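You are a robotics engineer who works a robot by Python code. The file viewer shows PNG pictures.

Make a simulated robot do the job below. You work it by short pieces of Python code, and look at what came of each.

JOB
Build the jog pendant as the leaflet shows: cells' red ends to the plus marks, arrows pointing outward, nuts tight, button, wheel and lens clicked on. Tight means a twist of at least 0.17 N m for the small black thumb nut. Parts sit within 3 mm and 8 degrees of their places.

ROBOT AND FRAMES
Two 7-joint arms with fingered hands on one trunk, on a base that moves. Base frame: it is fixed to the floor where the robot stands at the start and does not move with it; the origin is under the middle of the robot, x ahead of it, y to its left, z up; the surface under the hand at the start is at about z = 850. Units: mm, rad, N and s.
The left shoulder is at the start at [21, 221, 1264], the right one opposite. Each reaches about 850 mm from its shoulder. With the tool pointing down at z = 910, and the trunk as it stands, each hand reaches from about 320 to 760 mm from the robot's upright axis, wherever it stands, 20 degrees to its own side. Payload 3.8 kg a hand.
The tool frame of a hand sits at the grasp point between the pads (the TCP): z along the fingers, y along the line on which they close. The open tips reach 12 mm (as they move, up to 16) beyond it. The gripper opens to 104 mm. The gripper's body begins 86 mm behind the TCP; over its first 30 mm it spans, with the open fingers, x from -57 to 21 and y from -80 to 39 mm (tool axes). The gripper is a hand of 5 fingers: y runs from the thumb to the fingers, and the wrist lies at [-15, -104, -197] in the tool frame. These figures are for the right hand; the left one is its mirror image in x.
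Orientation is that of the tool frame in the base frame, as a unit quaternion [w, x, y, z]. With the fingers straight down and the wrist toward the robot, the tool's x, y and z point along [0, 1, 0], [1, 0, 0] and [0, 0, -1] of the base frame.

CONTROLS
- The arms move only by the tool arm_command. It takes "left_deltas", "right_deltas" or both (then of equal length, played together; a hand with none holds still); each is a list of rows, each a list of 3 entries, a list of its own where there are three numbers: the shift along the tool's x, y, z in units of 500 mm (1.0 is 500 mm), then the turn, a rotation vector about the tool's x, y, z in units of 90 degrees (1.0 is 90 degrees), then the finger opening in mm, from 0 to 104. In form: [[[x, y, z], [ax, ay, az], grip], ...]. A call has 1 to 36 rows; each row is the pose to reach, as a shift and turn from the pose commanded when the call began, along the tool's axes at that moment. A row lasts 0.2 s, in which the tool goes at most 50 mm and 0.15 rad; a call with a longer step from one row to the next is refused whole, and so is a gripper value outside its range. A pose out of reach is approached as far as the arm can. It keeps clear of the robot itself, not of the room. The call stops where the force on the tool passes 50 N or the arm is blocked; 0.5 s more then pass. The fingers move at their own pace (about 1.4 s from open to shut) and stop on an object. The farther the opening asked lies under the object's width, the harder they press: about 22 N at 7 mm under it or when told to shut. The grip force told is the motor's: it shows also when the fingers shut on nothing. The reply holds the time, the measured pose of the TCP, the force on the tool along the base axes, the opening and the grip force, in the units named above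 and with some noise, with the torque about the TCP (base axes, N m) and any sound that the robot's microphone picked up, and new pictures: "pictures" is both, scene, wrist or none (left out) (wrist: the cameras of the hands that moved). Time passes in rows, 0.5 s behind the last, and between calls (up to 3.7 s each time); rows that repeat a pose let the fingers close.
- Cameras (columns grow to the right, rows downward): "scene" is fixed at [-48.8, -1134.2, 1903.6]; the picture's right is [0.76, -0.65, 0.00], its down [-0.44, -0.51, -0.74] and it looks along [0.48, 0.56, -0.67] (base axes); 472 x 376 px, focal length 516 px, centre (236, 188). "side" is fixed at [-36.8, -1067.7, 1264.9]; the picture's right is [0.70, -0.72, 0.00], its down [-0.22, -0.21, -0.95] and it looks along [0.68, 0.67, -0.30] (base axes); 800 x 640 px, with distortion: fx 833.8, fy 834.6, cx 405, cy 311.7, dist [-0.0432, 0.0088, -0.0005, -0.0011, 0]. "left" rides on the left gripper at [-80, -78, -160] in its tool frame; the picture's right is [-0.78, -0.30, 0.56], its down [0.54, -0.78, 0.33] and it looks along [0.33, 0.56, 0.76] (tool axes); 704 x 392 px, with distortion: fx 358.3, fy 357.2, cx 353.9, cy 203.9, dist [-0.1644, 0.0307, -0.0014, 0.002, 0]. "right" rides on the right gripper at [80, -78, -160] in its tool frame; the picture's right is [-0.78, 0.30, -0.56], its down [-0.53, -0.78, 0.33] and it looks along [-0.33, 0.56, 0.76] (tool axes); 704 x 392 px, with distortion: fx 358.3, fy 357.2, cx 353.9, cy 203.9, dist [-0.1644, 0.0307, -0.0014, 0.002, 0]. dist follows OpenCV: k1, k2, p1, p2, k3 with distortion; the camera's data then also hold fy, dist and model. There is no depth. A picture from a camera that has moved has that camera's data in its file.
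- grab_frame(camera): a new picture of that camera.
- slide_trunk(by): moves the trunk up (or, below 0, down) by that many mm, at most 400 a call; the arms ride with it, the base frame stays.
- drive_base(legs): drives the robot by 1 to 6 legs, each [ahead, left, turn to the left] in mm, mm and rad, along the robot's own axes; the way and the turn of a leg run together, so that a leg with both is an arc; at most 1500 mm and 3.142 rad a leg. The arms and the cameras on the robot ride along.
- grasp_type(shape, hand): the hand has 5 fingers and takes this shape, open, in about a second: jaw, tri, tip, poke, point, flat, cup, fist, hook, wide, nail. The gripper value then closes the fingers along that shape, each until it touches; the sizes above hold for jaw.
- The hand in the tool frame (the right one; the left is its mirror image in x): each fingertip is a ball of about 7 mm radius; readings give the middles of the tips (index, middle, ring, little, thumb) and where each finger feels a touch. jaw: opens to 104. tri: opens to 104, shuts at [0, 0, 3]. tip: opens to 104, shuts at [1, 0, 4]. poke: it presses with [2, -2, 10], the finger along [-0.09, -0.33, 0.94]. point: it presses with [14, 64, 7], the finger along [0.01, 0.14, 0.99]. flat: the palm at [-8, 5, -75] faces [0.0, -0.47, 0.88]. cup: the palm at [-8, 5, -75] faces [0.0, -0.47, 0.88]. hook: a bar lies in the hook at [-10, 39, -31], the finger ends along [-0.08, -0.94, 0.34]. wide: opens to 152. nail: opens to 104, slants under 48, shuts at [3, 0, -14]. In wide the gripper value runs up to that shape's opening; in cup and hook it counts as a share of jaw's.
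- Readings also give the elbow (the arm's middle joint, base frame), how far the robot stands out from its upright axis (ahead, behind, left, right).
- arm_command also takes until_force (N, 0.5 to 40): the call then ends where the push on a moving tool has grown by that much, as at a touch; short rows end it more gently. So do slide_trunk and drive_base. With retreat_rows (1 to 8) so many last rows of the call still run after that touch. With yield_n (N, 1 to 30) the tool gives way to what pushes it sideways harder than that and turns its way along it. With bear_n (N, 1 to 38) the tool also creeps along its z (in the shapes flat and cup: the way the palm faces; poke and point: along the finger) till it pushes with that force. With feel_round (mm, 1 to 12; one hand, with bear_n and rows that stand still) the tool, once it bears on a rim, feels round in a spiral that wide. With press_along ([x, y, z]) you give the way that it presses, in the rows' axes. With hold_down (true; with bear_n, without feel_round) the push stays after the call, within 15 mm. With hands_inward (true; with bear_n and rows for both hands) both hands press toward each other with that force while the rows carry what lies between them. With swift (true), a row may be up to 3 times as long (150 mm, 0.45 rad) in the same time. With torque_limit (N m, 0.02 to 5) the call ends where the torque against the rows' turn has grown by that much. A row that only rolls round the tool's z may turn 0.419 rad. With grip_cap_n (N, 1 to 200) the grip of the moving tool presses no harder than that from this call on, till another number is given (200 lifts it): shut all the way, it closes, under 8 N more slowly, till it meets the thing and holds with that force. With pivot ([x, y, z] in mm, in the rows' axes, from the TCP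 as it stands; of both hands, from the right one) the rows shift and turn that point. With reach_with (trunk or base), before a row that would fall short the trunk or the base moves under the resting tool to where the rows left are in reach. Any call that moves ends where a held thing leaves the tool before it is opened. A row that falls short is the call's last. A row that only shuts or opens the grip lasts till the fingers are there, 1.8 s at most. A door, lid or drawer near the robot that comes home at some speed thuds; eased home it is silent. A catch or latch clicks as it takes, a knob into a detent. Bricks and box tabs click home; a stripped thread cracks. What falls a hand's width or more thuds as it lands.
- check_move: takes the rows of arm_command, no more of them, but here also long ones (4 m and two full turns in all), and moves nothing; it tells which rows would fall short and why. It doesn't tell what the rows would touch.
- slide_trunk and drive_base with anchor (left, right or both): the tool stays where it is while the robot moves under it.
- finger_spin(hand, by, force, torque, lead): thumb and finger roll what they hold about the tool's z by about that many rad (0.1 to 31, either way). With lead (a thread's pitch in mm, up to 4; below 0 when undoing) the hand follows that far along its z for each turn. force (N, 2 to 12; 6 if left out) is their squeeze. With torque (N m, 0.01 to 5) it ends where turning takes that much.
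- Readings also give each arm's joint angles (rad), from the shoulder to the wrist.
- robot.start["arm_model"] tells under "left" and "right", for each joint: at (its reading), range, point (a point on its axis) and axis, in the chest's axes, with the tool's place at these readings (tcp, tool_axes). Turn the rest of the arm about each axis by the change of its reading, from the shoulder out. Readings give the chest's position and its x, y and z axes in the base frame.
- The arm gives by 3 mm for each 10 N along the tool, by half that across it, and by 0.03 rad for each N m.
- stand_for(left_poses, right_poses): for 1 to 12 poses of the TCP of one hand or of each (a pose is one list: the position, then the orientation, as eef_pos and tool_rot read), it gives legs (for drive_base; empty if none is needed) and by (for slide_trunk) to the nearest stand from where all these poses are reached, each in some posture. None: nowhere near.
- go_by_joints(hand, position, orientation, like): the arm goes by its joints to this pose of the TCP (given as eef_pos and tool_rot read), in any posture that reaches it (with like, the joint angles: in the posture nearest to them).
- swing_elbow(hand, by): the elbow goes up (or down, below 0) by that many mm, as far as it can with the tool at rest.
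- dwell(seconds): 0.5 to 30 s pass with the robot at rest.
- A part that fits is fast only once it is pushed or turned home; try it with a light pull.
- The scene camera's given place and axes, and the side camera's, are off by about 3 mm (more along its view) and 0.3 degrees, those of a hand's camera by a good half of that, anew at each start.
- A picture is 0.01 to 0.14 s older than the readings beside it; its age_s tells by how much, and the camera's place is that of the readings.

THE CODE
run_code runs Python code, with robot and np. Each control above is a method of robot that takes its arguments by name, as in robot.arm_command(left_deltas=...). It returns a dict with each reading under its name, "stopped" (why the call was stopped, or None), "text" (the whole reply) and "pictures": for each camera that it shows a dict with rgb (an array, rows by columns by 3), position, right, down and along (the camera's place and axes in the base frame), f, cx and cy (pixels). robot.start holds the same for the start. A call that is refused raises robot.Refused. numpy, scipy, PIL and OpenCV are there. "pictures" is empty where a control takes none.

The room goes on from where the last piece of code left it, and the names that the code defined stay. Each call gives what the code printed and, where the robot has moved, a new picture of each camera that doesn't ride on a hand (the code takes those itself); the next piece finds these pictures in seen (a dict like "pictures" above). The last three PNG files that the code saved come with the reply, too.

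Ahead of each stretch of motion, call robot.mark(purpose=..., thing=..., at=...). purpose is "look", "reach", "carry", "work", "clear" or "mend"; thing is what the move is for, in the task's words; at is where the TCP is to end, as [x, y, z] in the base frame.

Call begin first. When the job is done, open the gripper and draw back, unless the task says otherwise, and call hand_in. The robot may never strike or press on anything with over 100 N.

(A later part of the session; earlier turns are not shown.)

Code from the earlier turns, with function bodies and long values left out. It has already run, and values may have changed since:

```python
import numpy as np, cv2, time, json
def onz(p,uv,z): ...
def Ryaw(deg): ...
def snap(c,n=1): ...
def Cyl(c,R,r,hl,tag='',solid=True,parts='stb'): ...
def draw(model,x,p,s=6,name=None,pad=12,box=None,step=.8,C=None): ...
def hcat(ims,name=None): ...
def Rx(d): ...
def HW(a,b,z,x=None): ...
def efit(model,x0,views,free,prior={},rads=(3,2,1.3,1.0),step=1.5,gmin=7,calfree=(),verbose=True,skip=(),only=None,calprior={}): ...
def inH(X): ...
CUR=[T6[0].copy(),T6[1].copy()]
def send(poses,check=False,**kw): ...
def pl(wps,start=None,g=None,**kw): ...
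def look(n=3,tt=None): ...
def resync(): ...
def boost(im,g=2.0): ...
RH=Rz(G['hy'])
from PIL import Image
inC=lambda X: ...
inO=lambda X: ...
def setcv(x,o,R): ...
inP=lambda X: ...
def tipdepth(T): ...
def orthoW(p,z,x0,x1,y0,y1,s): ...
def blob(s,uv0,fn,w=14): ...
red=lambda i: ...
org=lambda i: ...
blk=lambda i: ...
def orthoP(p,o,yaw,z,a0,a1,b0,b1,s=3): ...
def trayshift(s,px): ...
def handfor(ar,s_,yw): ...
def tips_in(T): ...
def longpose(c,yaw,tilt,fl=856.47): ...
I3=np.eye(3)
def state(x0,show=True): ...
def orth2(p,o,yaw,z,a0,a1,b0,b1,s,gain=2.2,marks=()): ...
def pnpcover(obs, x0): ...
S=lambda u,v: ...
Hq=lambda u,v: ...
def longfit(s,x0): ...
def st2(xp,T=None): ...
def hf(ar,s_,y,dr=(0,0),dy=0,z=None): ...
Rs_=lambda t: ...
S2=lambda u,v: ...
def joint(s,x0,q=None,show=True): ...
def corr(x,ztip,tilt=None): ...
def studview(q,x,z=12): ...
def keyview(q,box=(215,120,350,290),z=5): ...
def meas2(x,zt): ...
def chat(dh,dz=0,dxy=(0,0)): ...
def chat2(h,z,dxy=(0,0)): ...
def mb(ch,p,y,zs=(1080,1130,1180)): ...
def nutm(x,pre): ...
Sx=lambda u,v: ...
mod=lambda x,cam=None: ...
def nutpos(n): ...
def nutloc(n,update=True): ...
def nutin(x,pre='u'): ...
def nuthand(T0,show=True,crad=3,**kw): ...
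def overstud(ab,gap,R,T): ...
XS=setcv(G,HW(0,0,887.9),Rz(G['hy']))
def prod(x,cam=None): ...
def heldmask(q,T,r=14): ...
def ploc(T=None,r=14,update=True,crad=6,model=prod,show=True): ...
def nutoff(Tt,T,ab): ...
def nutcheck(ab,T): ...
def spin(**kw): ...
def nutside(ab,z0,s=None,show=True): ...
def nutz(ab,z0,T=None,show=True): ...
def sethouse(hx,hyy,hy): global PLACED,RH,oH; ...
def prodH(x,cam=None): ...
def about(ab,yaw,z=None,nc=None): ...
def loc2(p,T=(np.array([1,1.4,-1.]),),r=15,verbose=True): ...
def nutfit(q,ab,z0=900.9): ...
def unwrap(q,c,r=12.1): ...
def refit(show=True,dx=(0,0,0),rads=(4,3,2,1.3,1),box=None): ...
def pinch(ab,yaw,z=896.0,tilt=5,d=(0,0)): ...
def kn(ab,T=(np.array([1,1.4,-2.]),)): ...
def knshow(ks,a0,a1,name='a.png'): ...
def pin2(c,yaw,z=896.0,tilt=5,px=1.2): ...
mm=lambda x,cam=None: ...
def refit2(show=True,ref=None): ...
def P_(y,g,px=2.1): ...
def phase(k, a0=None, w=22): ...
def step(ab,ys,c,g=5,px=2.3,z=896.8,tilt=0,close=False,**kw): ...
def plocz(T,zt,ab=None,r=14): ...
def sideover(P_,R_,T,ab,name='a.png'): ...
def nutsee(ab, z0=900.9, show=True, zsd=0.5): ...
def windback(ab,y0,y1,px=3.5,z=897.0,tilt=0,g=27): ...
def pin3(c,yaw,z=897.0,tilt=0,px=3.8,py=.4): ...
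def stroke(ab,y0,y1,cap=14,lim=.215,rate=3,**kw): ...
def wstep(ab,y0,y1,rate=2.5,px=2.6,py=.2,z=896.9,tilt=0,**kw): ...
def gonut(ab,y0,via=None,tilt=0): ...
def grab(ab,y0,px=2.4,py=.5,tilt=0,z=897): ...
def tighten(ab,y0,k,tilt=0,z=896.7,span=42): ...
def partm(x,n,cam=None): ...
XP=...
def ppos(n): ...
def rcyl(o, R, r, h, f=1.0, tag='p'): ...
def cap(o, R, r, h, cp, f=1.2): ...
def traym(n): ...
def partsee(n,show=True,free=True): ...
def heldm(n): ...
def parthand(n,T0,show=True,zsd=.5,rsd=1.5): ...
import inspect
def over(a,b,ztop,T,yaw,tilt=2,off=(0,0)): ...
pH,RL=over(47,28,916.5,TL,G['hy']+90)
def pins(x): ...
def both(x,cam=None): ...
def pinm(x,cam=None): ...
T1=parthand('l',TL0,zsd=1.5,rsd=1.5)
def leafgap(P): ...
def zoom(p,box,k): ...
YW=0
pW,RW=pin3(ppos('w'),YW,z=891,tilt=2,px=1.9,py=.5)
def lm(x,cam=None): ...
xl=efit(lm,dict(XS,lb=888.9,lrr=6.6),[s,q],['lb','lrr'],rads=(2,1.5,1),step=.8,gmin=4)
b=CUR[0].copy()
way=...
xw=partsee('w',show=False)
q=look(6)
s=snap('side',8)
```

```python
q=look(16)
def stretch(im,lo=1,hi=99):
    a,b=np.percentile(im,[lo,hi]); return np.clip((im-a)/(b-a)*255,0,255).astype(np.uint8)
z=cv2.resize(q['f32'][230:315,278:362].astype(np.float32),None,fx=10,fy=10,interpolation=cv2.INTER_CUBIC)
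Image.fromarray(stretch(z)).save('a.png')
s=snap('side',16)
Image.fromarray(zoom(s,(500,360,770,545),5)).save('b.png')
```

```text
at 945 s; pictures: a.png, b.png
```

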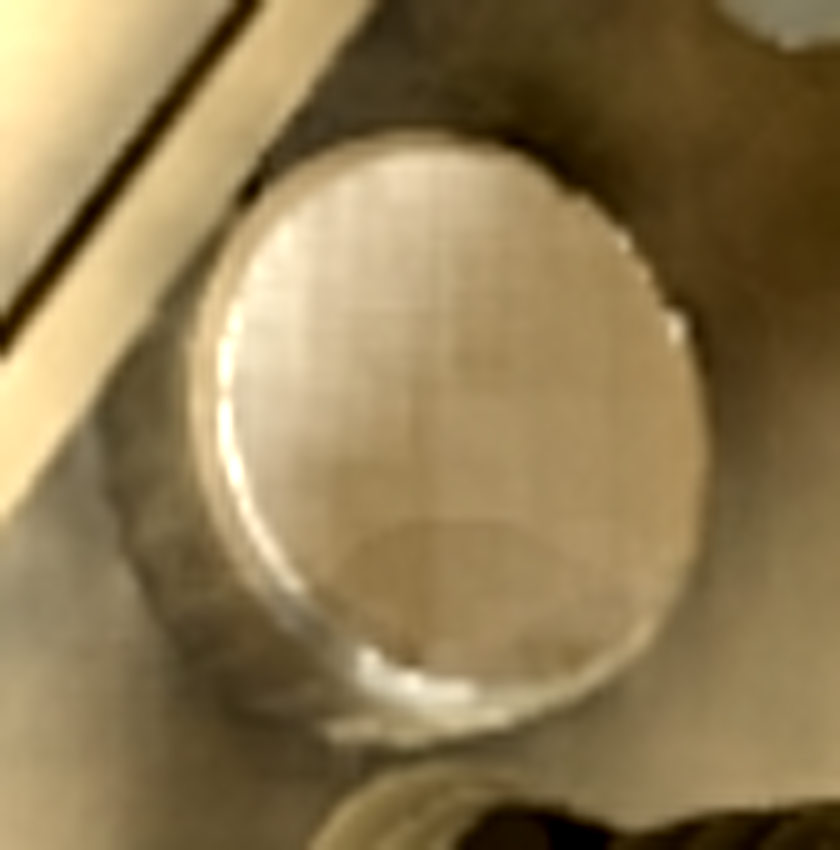

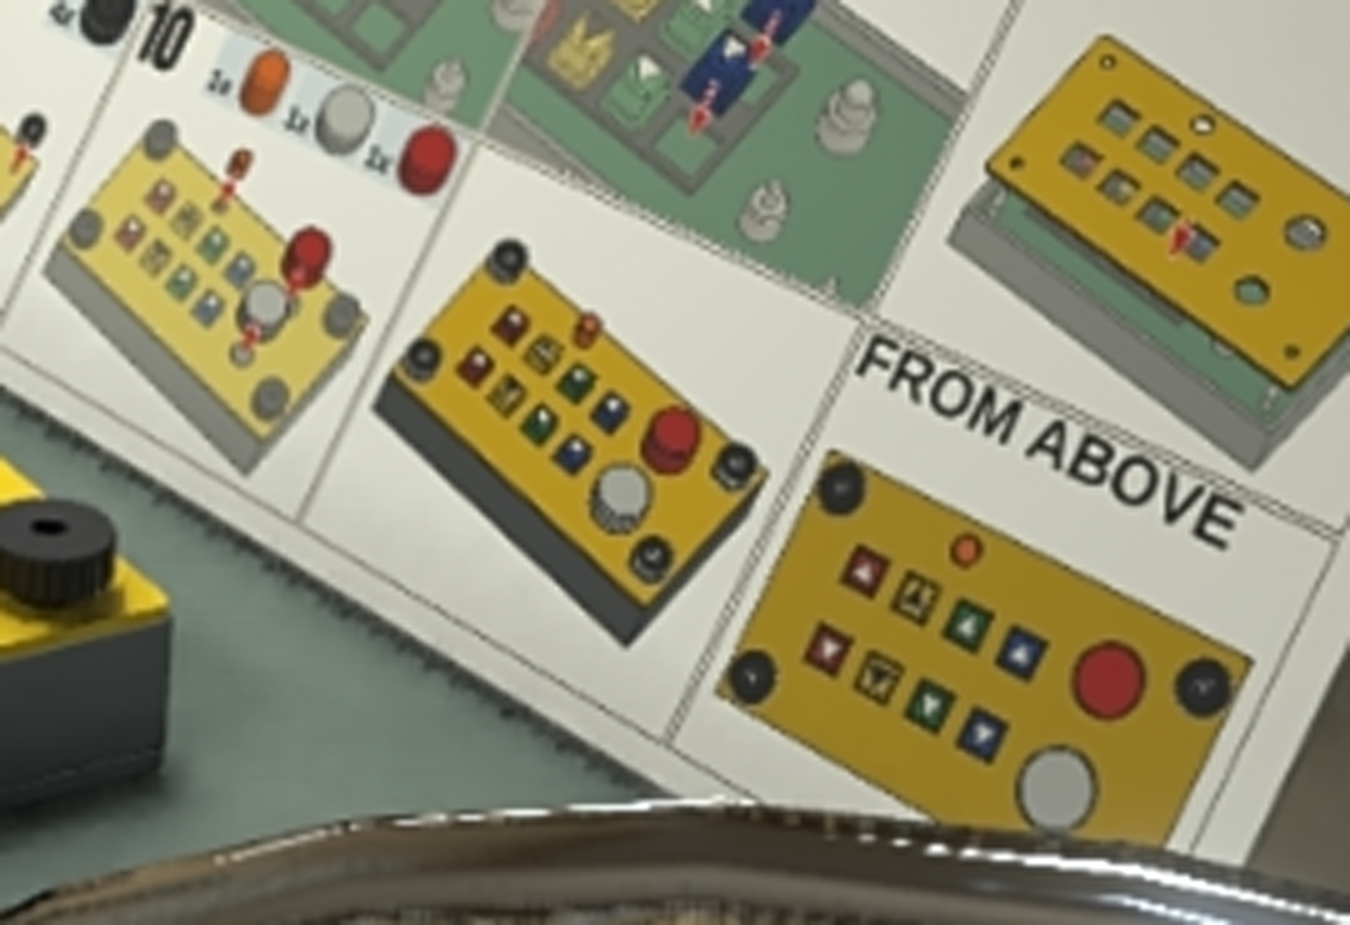

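```python
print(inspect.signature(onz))
def cfit(P):
    P=np.array(P)[:,:2]; A=np.c_[2*P,np.ones(len(P))]; v=np.linalg.lstsq(A,(P**2).sum(1),rcond=None)[0]; r=np.sqrt(v[2]+v[0]**2+v[1]**2); return v[:2],r,np.abs(np.linalg.norm(P-v[:2],axis=1)-r).max()
px=lambda L:[(278+(u+.5)/10-.5,230+(v+.5)/10-.5) for u,v in L]
top=px([(420,130),(300,165),(230,225),(190,370),(205,500),(270,610),(520,720),(650,640),(710,470),(680,310),(560,180)])
bot=px([(98,440),(110,510),(150,600),(230,705),(330,740),(420,750)])
for z in(866,867,868): print(z,cfit([onz(q,uv,z) for uv in top]))
print(cfit([onz(q,uv,856.5) for uv in bot]))
```

```text
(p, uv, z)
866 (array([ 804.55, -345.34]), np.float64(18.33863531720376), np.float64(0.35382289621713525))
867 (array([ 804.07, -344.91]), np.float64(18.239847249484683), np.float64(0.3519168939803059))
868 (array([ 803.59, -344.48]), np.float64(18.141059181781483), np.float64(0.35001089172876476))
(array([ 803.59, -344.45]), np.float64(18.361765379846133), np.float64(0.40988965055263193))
at 945 s; pictures: none, as the robot has not moved
```

```python
XP.update(wx=803.7,wy=-344.6,wz=868.5,wr=18.0)
pg,_=pin3(ppos('w'),YW,z=865.5,tilt=2,px=1.5,py=.3)
print(pg)
b=CUR[0].copy()
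P=[(np.r_[(b[:2]+2*pg[:2])/3,887],RW,48),(np.r_[pg[:2],879],RW,48),(np.r_[pg[:2],873],RW,48),(np.r_[pg[:2],870],RW,48),(pg,RW,48),(pg,RW,48)]
r=send(P,until_force=3)
xw=partsee('w',show=False,free=False)
q=look(6)
print('wheel in tool',CUR[1].T@(np.array([xw['wx'],xw['wy'],868.5])-CUR[0]))
Image.fromarray(boost(draw(traym('w'),xw,q,5,box=(240,170,450,370)),1.5)).save('a.png')
s=snap('side',8); Image.fromarray(boost(draw(traym('w'),xw,s,10,box=(405,300,490,370)),1.4)).save('b.png')
```

```text
[ 803.31 -346.1   868.19]
t 947.0 stopped: None | pos [801.4, -344.5, 869.1] F [0.2, -0.1, 0.1] T [0.01, 0.0, -0.01] w 46.8 gf 0.0 | q [0.881, 1.1, -0.878, 1.323, 0.881, -0.874, 0.632] elbow [385.9, -482.0, 1102.7]
   > right_touch: [-, -, -, -, [4.2, -36.0, 12.1]]
   > right joints allow a turn about the tool's z of: [1.571, -1.222]
   aim [ 803.31 -346.1   868.19] cam-aim [-0.71 -0.76  1.37] eef-aim [-1.91  1.6   0.91] turn [-0.02 -0.28 -0.08] 6 rows; tips [0.1, 30.1, 3.7] [-0.6, -32.1, 2.9]
wx=803.39(0.07) wy=-344.03(0.09) [cur n=92 e=0.25]
wheel in tool [ 2.07  0.09 -0.31]
at 947 s; pictures: scene, side, a.png, b.png
```

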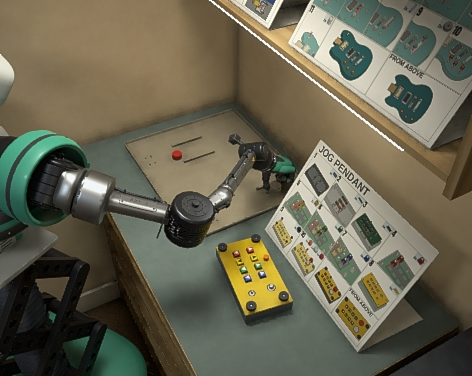

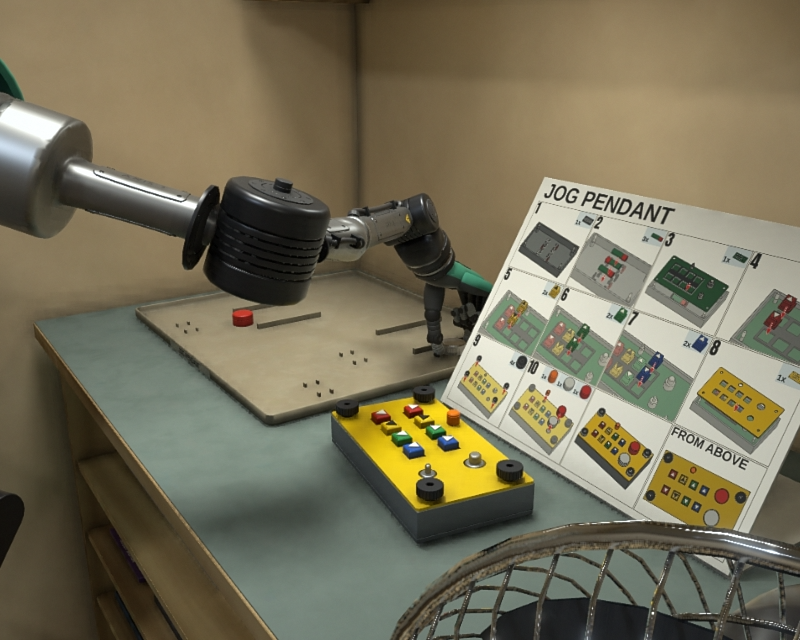

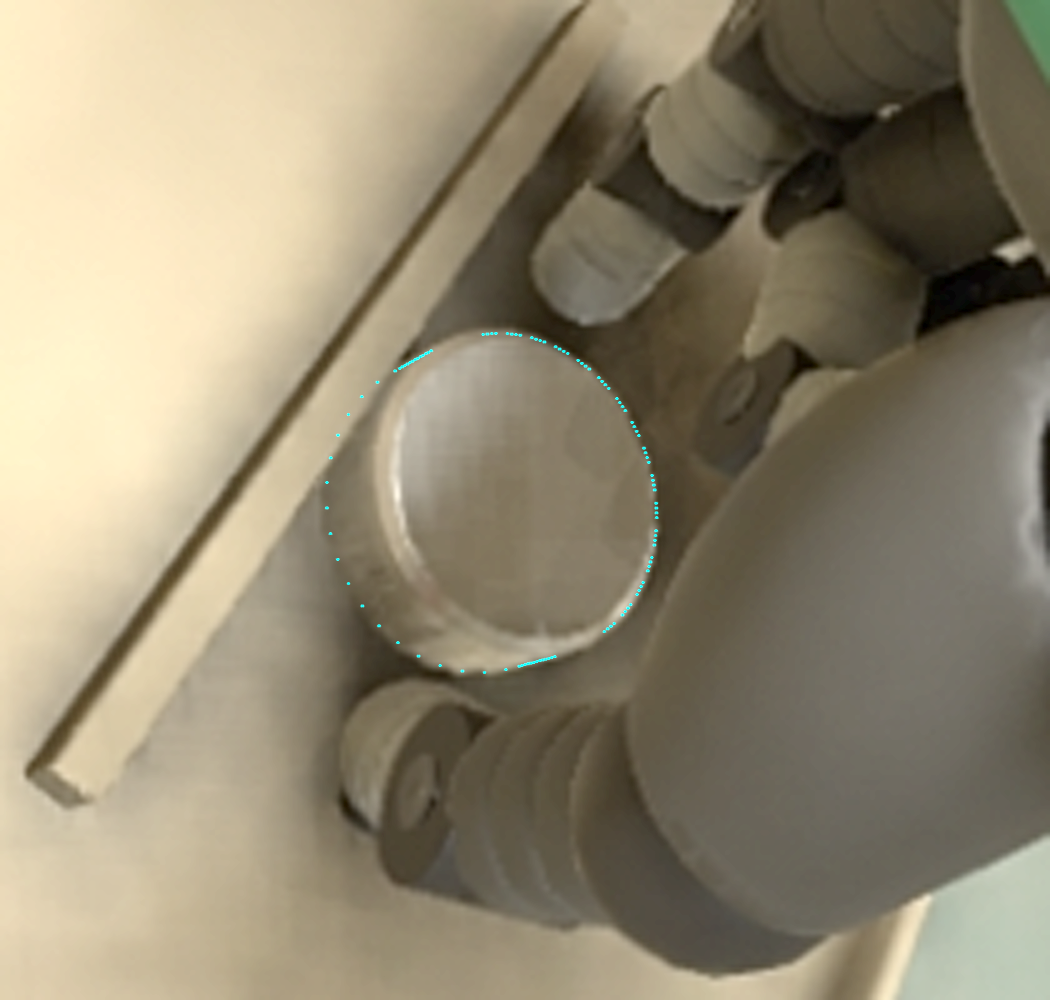

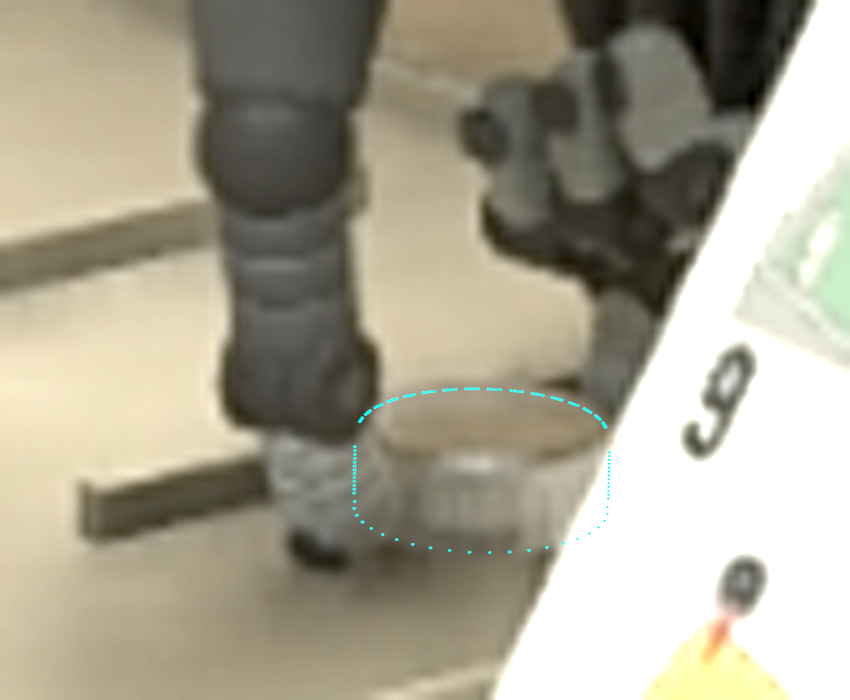

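```python
b=CUR[0].copy()
r=send([(b,RW,0),(b,RW,0),(b,RW,0)],grip_cap_n=7)
TW0=(CUR[1].T@(np.array([xw['wx'],xw['wy'],868.5])-CUR[0]),CUR[1].T@I3)
TW=parthand('w',TW0)
```

```text
t 948.9 stopped: None | pos [801.5, -344.5, 868.8] F [0.2, -0.5, 0.1] T [0.0, 0.02, 0.0] w 33.4 gf 7.2 | q [0.881, 1.1, -0.878, 1.323, 0.88, -0.874, 0.632] elbow [385.9, -482.0, 1102.7]
   > right_mean force: [-0.21, 0.08, 0.14]
   > right_touch: [[-0.1, 17.7, 4.4], -, -, -, [0.7, -17.8, 3.4]]
   > right joints allow a turn about the tool's z of: [1.571, -1.222]
   aim [ 803.31 -346.1   868.19] cam-aim [-0.6  -0.75  0.97] eef-aim [-1.81  1.6   0.61] turn [-0.01 -0.28 -0.08] 3 rows; tips [-0.1, 23.6, 2.7] [-0.7, -24.1, 3.3]
ux=804.52(0.32) uy=-344.22(0.31) uz=868.93(0.41) urx=0.74(1.13) ury=0.16(1.15) [cur n=67 e=0.24]
   in tool [ 1.88  1.24 -0.69] axis in world [ 0.   -0.01  1.  ]
at 949 s; pictures: scene, side, a.png
```

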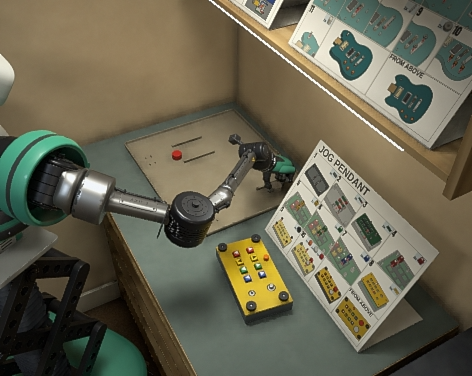

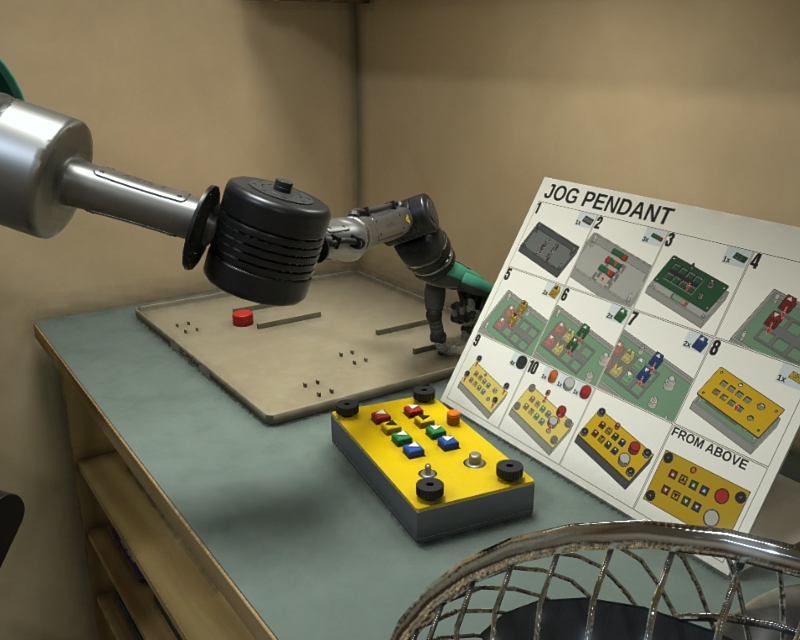

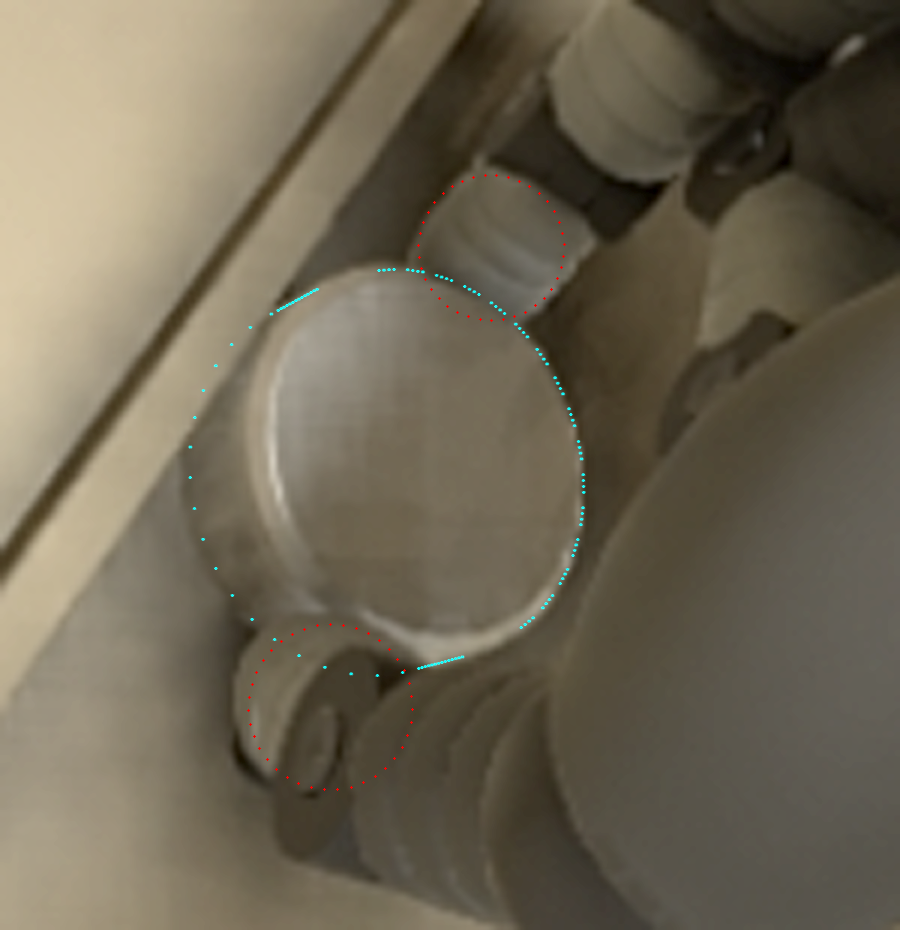

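```python
TW=((TW[0]+np.array([2.0,1.2,-.3]))/2,TW0[1])
pH,_=over(-24,-57,915.0,TW,YW)
p0=CUR[0].copy()
lift=[(p0+[0,0,4],RW,0),(p0+[0,0,12],RW,0)]
mid=pl([(p0+[-12,0,55],RW,0),((690,-352,942),RW,0),((585,-425,942),RW,0),(pH+[10,18,22],RW,0),(pH,RW,0)],start=(lift[-1][0],RW),v=33,rnd=16)
P=lift+mid+[(pH,RW,0)]
print(len(P),leafgap(P)); print(np.array([p for p,_,_ in P]).round(0).tolist())
assert leafgap(P).min()>35
robot.mark(purpose='carry',thing='wheel',at=[float(v) for v in pH-[0,0,14]])
r=send(P,check=True)
resync()
q=ploc(TW,19)
T1=parthand('w',TW0)
print('wheel over', inH(CUR[0]+CUR[1]@T1[0]))
def both(x,cam=None,n='w'):
    o=CUR[0]+CUR[1]@T1[0]
    return pins(x)+cap(o,CUR[1]@T1[1],XP[n+'r'],XP[n+'z']-856.5,cam['position'])
s=snap('side',10)
Image.fromarray(boost(draw(both,XS,s,9,box=(380,415,490,505)),1.3)).save('c.png')
```

```text
20 [ 61.  61.  58.  58.  59.  51.  56.  36.  30.  45.  62.  73.  81.  89.  97. 105. 113. 112. 110. 110.]
[[803.0, -346.0, 872.0], [803.0, -346.0, 880.0], [799.0, -346.0, 895.0], [787.0, -346.0, 922.0], [757.0, -348.0, 930.0], [726.0, -350.0, 935.0], [696.0, -352.0, 941.0], [669.0, -366.0, 942.0], [644.0, -384.0, 942.0], [619.0, -402.0, 942.0], [593.0, -419.0, 942.0], [573.0, -443.0, 941.0], [557.0, -469.0, 940.0], [540.0, -494.0, 940.0], [523.0, -520.0, 939.0], [506.0, -546.0, 938.0], [489.0, -572.0, 937.0], [476.0, -594.0, 922.0], [472.0, -601.0, 914.0], [472.0, -601.0, 914.0]]
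Traceback (most recent call last):
  File "code401", line 9, in <module>
    assert leafgap(P).min()>35
           ^^^^^^^^^^^^^^^^^^^
AssertionError
at 949 s; pictures: none, as the robot has not moved
```

```python
mid=pl([(p0+[-12,2,55],RW,0),((680,-338,942),RW,0),((570,-405,942),RW,0),(pH+[8,18,22],RW,0),(pH,RW,0)],start=(lift[-1][0],RW),v=33,rnd=16)
P=lift+mid+[(pH,RW,0)]
print(len(P),leafgap(P))
assert leafgap(P).min()>40
robot.mark(purpose='carry',thing='wheel',at=[float(v) for v in pH-[0,0,14]])
r=send(P,check=True)
resync()
q=ploc(TW,19)
T1=parthand('w',TW0)
print('wheel over', inH(CUR[0]+CUR[1]@T1[0]))
def both(x,cam=None,n='w'):
    o=CUR[0]+CUR[1]@T1[0]
    return pins(x)+cap(o,CUR[1]@T1[1],XP[n+'r'],XP[n+'z']-856.5,cam['position'])
s=snap('side',10)
Image.fromarray(boost(draw(both,XS,s,9,box=(380,415,490,505)),1.3)).save('c.png')
```

```text
20 [ 61.  61.  59.  61.  63.  61.  67.  53.  48.  60.  79.  89.  94.  99. 105. 110. 115. 113. 110. 110.]
t 953.3 stopped: None | pos [469.1, -599.2, 914.7] F [-0.2, 0.1, 0.5] T [0.0, -0.01, 0.01] w 33.3 gf 6.8 | q [0.527, 2.4, -1.552, 2.039, 0.962, 0.236, 0.958] elbow [184.3, -524.2, 1372.0]
   > right_touch: [[-1.2, 17.6, 4.1], -, -, -, [0.5, -18.3, 3.1]]
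   > right joints allow a turn about the tool's z of: [2.793, -6.283]
   aim [ 472.43 -600.91  914.46] cam-aim [-3.5   1.61 -0.79] eef-aim [-3.33  1.71  0.24] turn [-0.02 -0.02  0.03] 20 rows; tips [0.1, 22.2, 2.5] [0.2, -22.5, 2.7]
 [v155 n=155 e=0.14]
   cal v155 [-0.18  1.37  0.62 -0.02 -0.07 -0.34] sd [0.54 0.6  0.22 0.12 0.12 0.06]
   true-aim [-0.82 -0.81 -1.09] turn [-0.15  0.17  0.27]
ux=470.71(0.28) uy=-598.80(0.24) uz=914.03(0.42) urx=-0.72(1.04) ury=-0.99(1.05) [cur n=58 e=0.18]
   in tool [ 2.34  0.69 -0.76] axis in world [-0.02  0.01  1.  ]
wheel over [-26.79 -57.91 914.03]
at 953 s; pictures: scene, side, b.png, a.png, c.png
```

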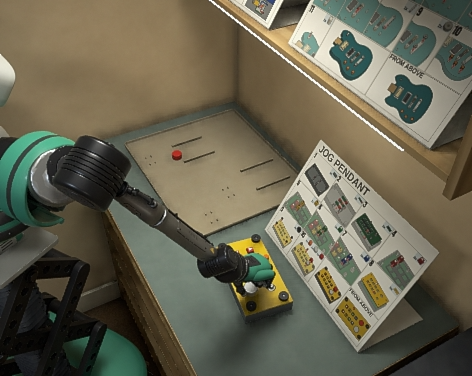

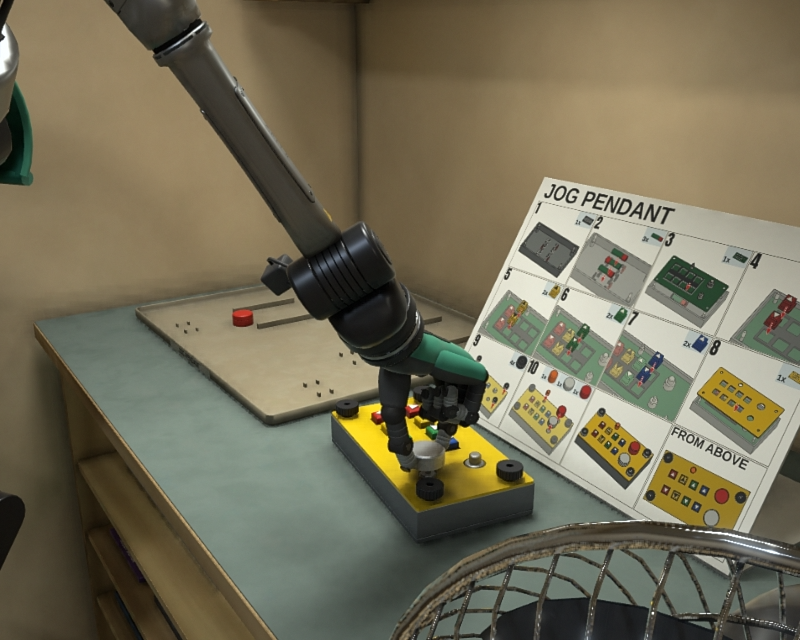

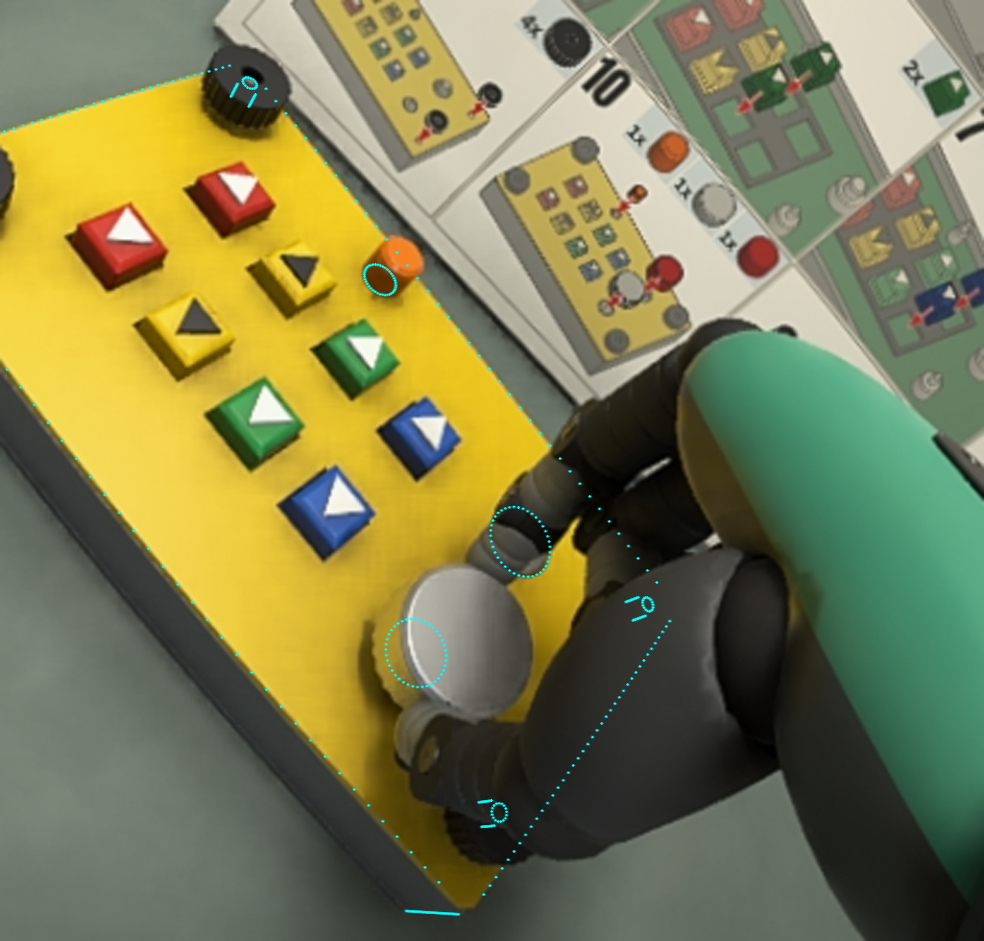

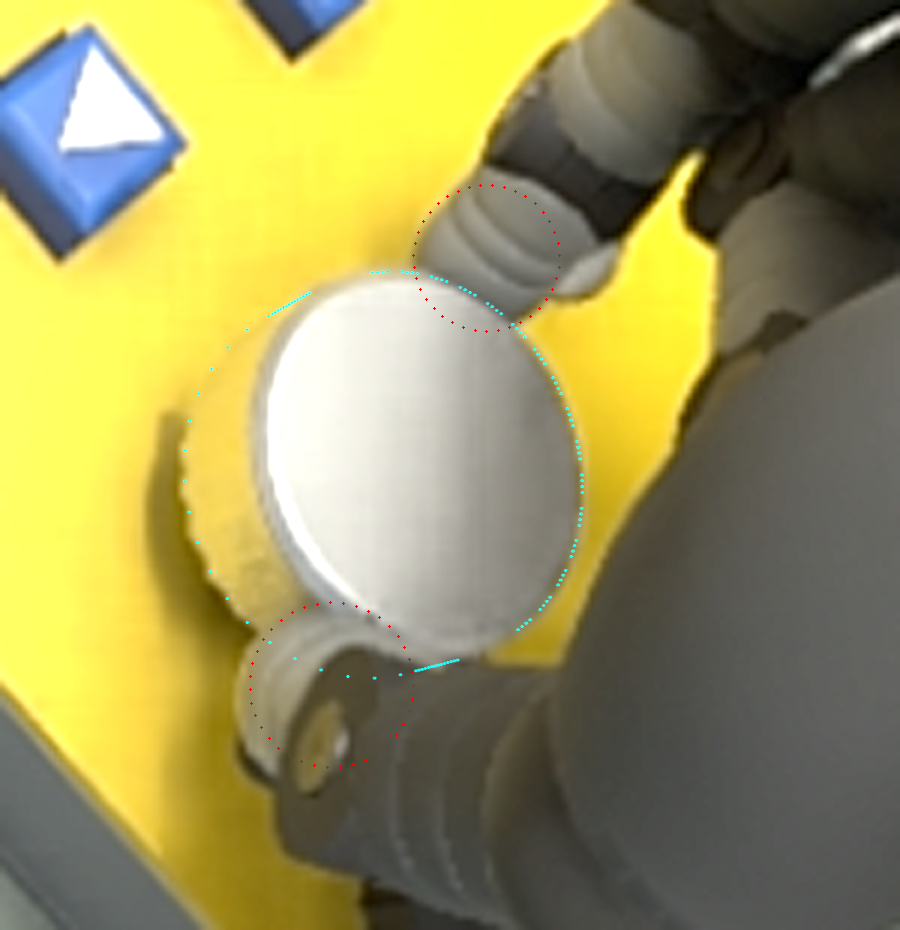

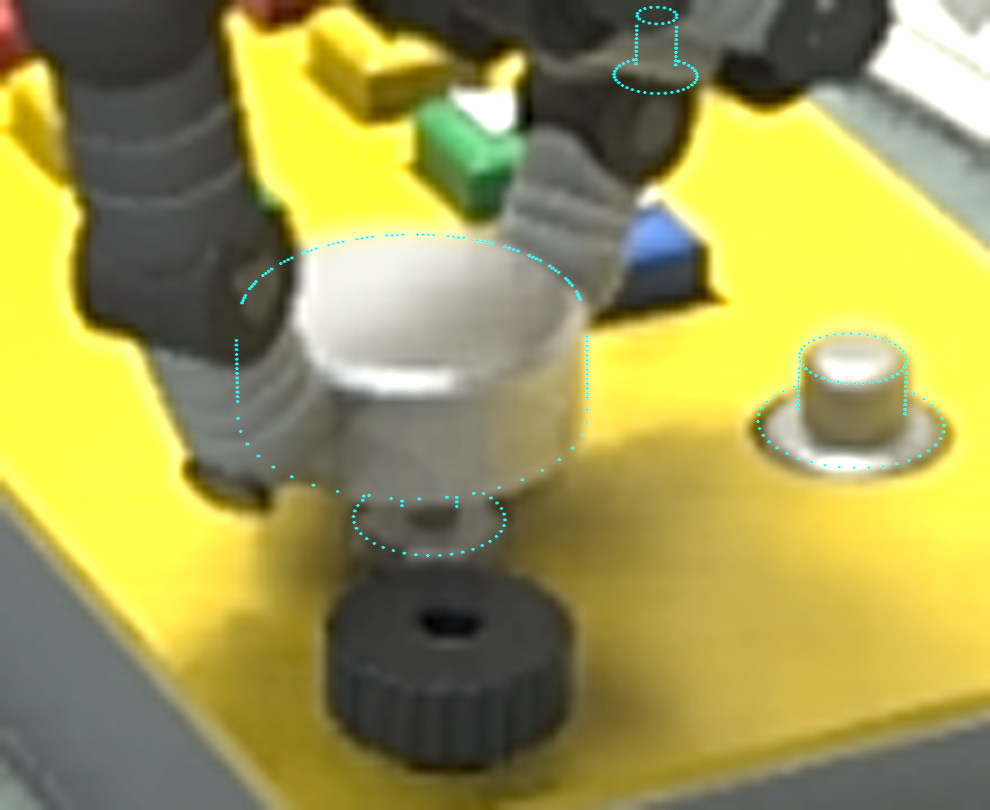

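```python
TW=((T1[0]+TW[0])/2,TW0[1])
p1,_=over(-24.2,-56.9,911.0,TW,YW)
r=send([(CUR[0]*.4+p1*.6,RW,0),(p1,RW,0),(p1,RW,0)],until_force=3)
q=ploc(TW,19,show=False)
T1=parthand('w',TW0,show=False)
print('wheel over', inH(CUR[0]+CUR[1]@T1[0]))
s=snap('side',10)
Image.fromarray(boost(draw(both,XS,s,9,box=(380,415,490,505)),1.3)).save('c.png')
```

```text
t 954.0 stopped: None | pos [471.8, -599.9, 910.7] F [-0.9, 0.6, 0.3] T [0.01, 0.03, 0.04] w 33.3 gf 7.0 | q [0.532, 2.388, -1.548, 2.033, 0.963, 0.223, 0.956] elbow [184.2, -526.6, 1371.6]
   > right_touch: [[-1.3, 17.8, 3.1], -, -, -, [1.4, -18.3, 3.5]]
   > right joints allow a turn about the tool's z of: [2.793, -6.283]
   aim [ 472.55 -600.94  910.34] cam-aim [-0.94  0.47  1.3 ] eef-aim [-0.75  1.04  0.36] turn [-0.1   0.09  0.01] 3 rows; tips [0.1, 22.2, 2.5] [0.2, -22.5, 2.7]
 [v156 n=150 e=0.09]
   cal v156 [ 0.25 -0.32  0.32 -0.01 -0.03 -0.3 ] sd [0.52 0.61 0.23 0.12 0.12 0.06]
   true-aim [ 0.48 -0.21  0.05] turn [-0.15  0.12  0.23]
ux=473.50(0.28) uy=-599.26(0.26) uz=910.76(0.42) urx=-0.92(1.06) ury=-1.24(1.13) [cur n=60 e=0.33]
   in tool [ 1.9   0.49 -0.36] axis in world [-0.02  0.02  1.  ]
wheel over [-24.01 -57.32 910.76]
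at 954 s; pictures: scene, side, c.png
```

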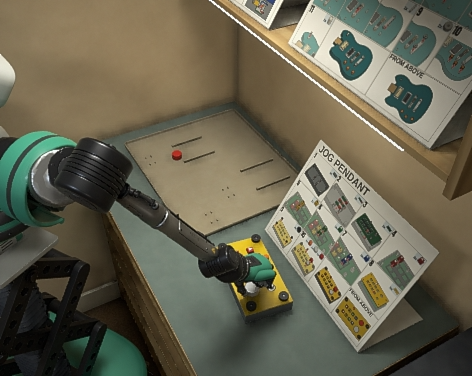

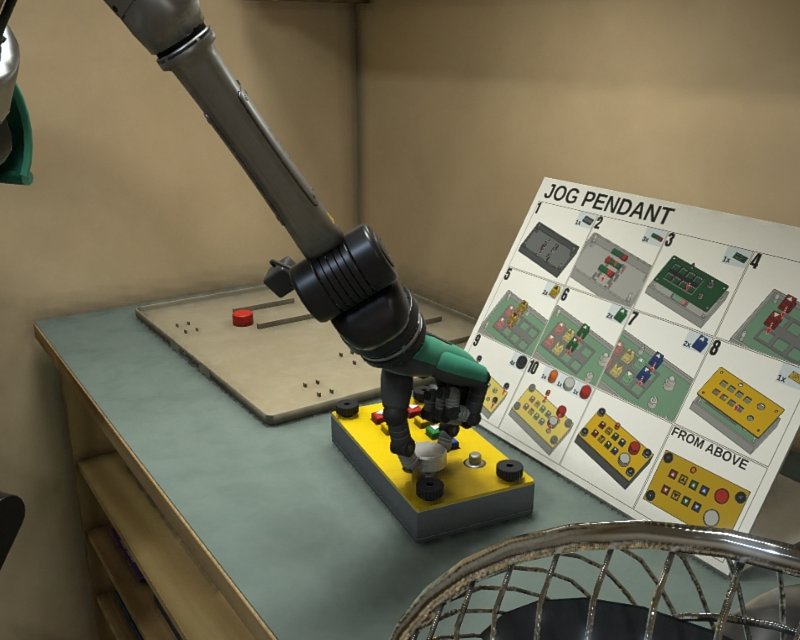

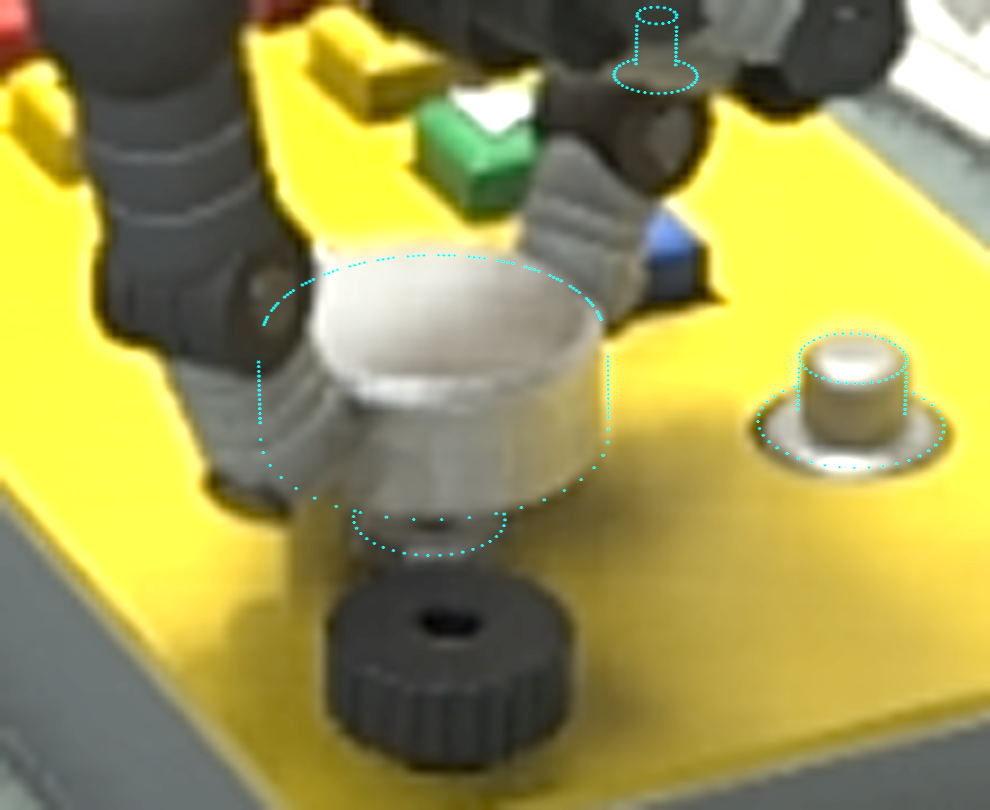

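```python
TW=((T1[0]+TW[0])/2,TW0[1])
p2,_=over(-24.15,-56.9,900.5,TW,YW)
zs=np.arange(909.0,899.9,-1.25)
r=send([(np.r_[p2[:2],z],RW,0) for z in zs],until_force=4)
q=ploc(TW,19,show=False)
T1=parthand('w',TW0,zsd=1.,rsd=3)
print('wheel over', inH(CUR[0]+CUR[1]@T1[0]))
s=snap('side',10)
Image.fromarray(boost(draw(both,XS,s,9,box=(380,415,490,505)),1.3)).save('c.png')
```

```text
t 955.9 stopped: None | pos [472.8, -598.6, 902.3] F [-0.2, -0.5, 0.6] T [0.0, 0.02, -0.02] w 33.4 gf 7.0 | q [0.569, 2.36, -1.569, 2.021, 0.967, 0.202, 0.929] elbow [182.4, -535.3, 1361.1]
   > right_touch: [[-1.5, 18.4, 2.9], -, -, -, [0.3, -18.4, 3.0]]
   > right joints allow a turn about the tool's z of: [2.793, -6.283]
   aim [ 472.83 -600.84  900.25] cam-aim [-0.35  1.2   2.41] eef-aim [-0.03  2.24  2.05] turn [-0.09  0.06  0.01] 8 rows; tips [0.1, 22.2, 2.5] [0.2, -22.5, 2.7]
 [v157 n=155 e=0.13]
   cal v157 [ 0.81 -1.34 -0.45  0.02  0.06 -0.29] sd [0.47 0.53 0.22 0.11 0.11 0.06]
   true-aim [ 1.15 -0.04  1.51] turn [-0.21  0.04  0.21]
ux=474.63(0.42) uy=-598.80(0.30) uz=902.83(0.74) urx=0.47(1.41) ury=-1.27(1.51) [cur n=53 e=0.21]
   in tool [ 2.08  0.68 -1.04] axis in world [-0.02 -0.01  1.  ]
wheel over [-23.13 -56.49 902.83]
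at 956 s; pictures: scene, side, a.png, c.png
```

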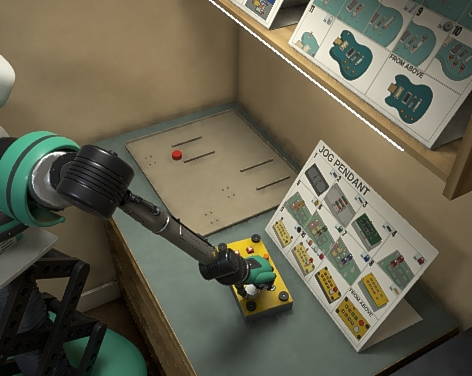

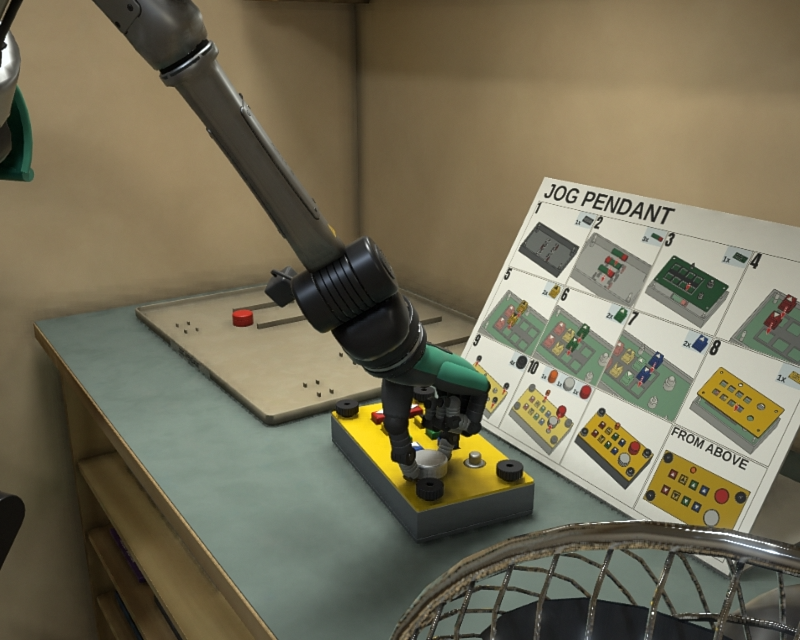

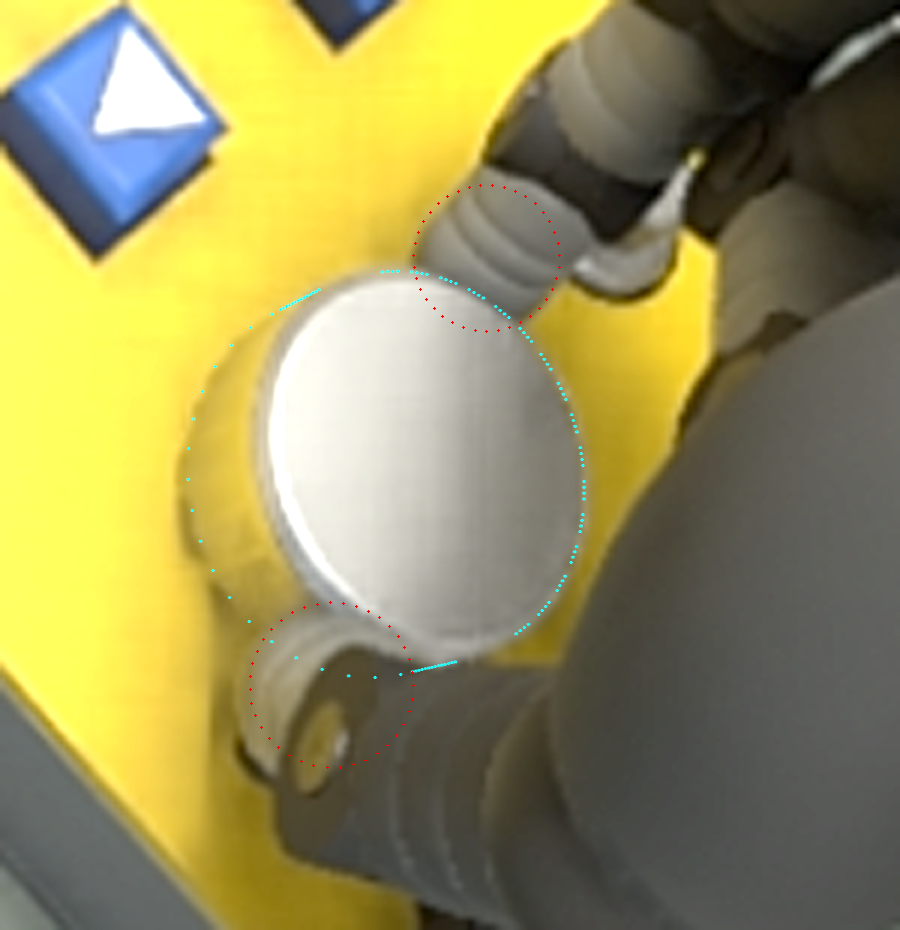

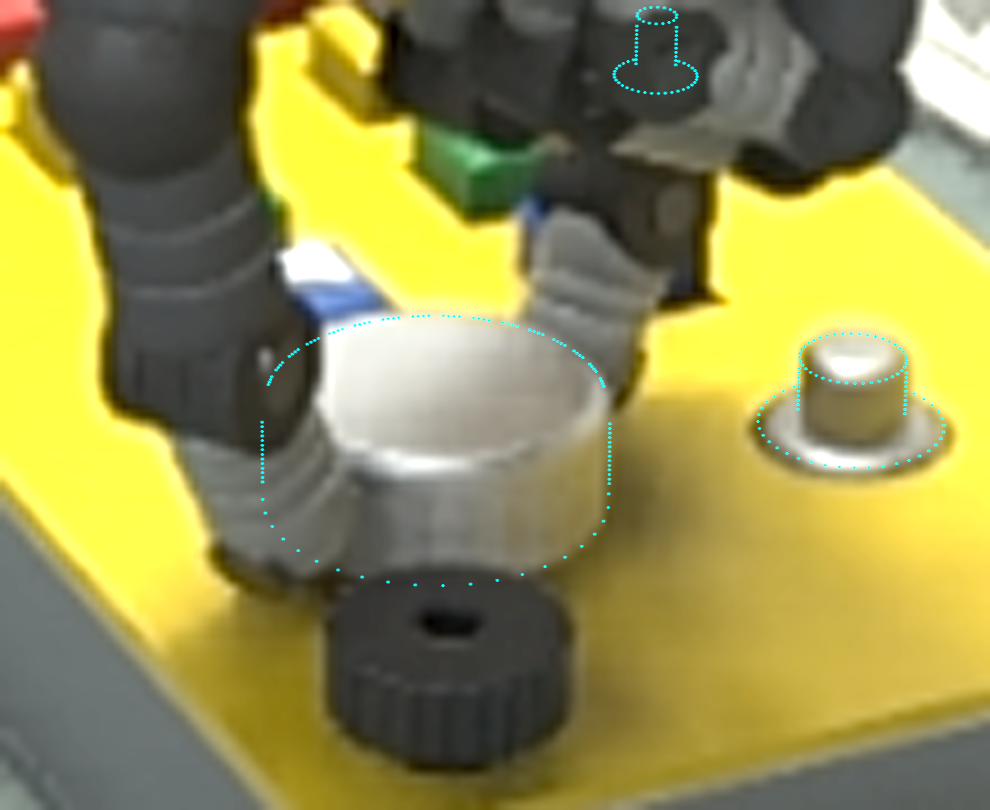

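```python
robot.mark(purpose='work',thing='wheel',at=[float(v) for v in CUR[0]-[0,0,2.5]])
b=CUR[0].copy()
r=send([(b-[.5,.1,d],RW,0) for d in (.8,1.6,2.4,3.2,3.2)],until_force=9)
q=ploc(TW,19,show=False)
T1=parthand('w',TW0,zsd=1.,rsd=3)
print('wheel over', inH(CUR[0]+CUR[1]@T1[0]))
s=snap('side',10)
Image.fromarray(boost(draw(both,XS,s,9,box=(380,415,490,505)),1.3)).save('c.png')
```

```text
t 957.6 stopped: stopped in row 5 (right hand): the force on the tool changed by as much as was asked; the commanded pose now lies on the row's line, as far along as the tool got | pos [471.3, -600.2, 900.4] F [1.4, -0.1, 0.6] T [-0.02, 0.14, 0.06] w 27.9 gf 6.9 | q [0.576, 2.353, -1.574, 2.019, 0.967, 0.197, 0.923] elbow [186.2, -538.3, 1358.0]
   > right_touch: [[0.5, 18.1, 4.0], -, -, -, [-0.5, -16.3, 1.8]]
   > right joints allow a turn about the tool's z of: [2.793, -6.283]
   > heard: snap
   > stopped in row 5 (right hand): the force on the tool changed by as much as was asked; the commanded pose now lies on the row's line, as far along as the tool got
   aim [ 473.48 -600.98  898.56] cam-aim [-0.49  2.53  1.36] eef-aim [-2.18  0.78  1.84] turn [-0.06  0.06  0.15] 5 rows; tips [0.5, 19.1, 4.1] [-0.6, -19.5, 1.9]
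 [v158 n=141 e=0.07]
   cal v158 [ 0.82 -0.71  1.67 -0.09 -0.07 -0.31] sd [0.46 0.54 0.23 0.12 0.11 0.05]
   true-aim [ 1.46 -0.92 -0.62] turn [-0.15  0.21  0.21]
ux=474.34(0.55) uy=-599.24(0.39) uz=900.35(0.89) urx=-2.91(1.76) ury=-1.93(1.96) [cur n=43 e=0.34]
   in tool [ 1.    0.77 -0.79] axis in world [-0.03  0.05  1.  ]
wheel over [-23.24 -57.   900.35]
at 960 s; pictures: scene, side, a.png, c.png
```

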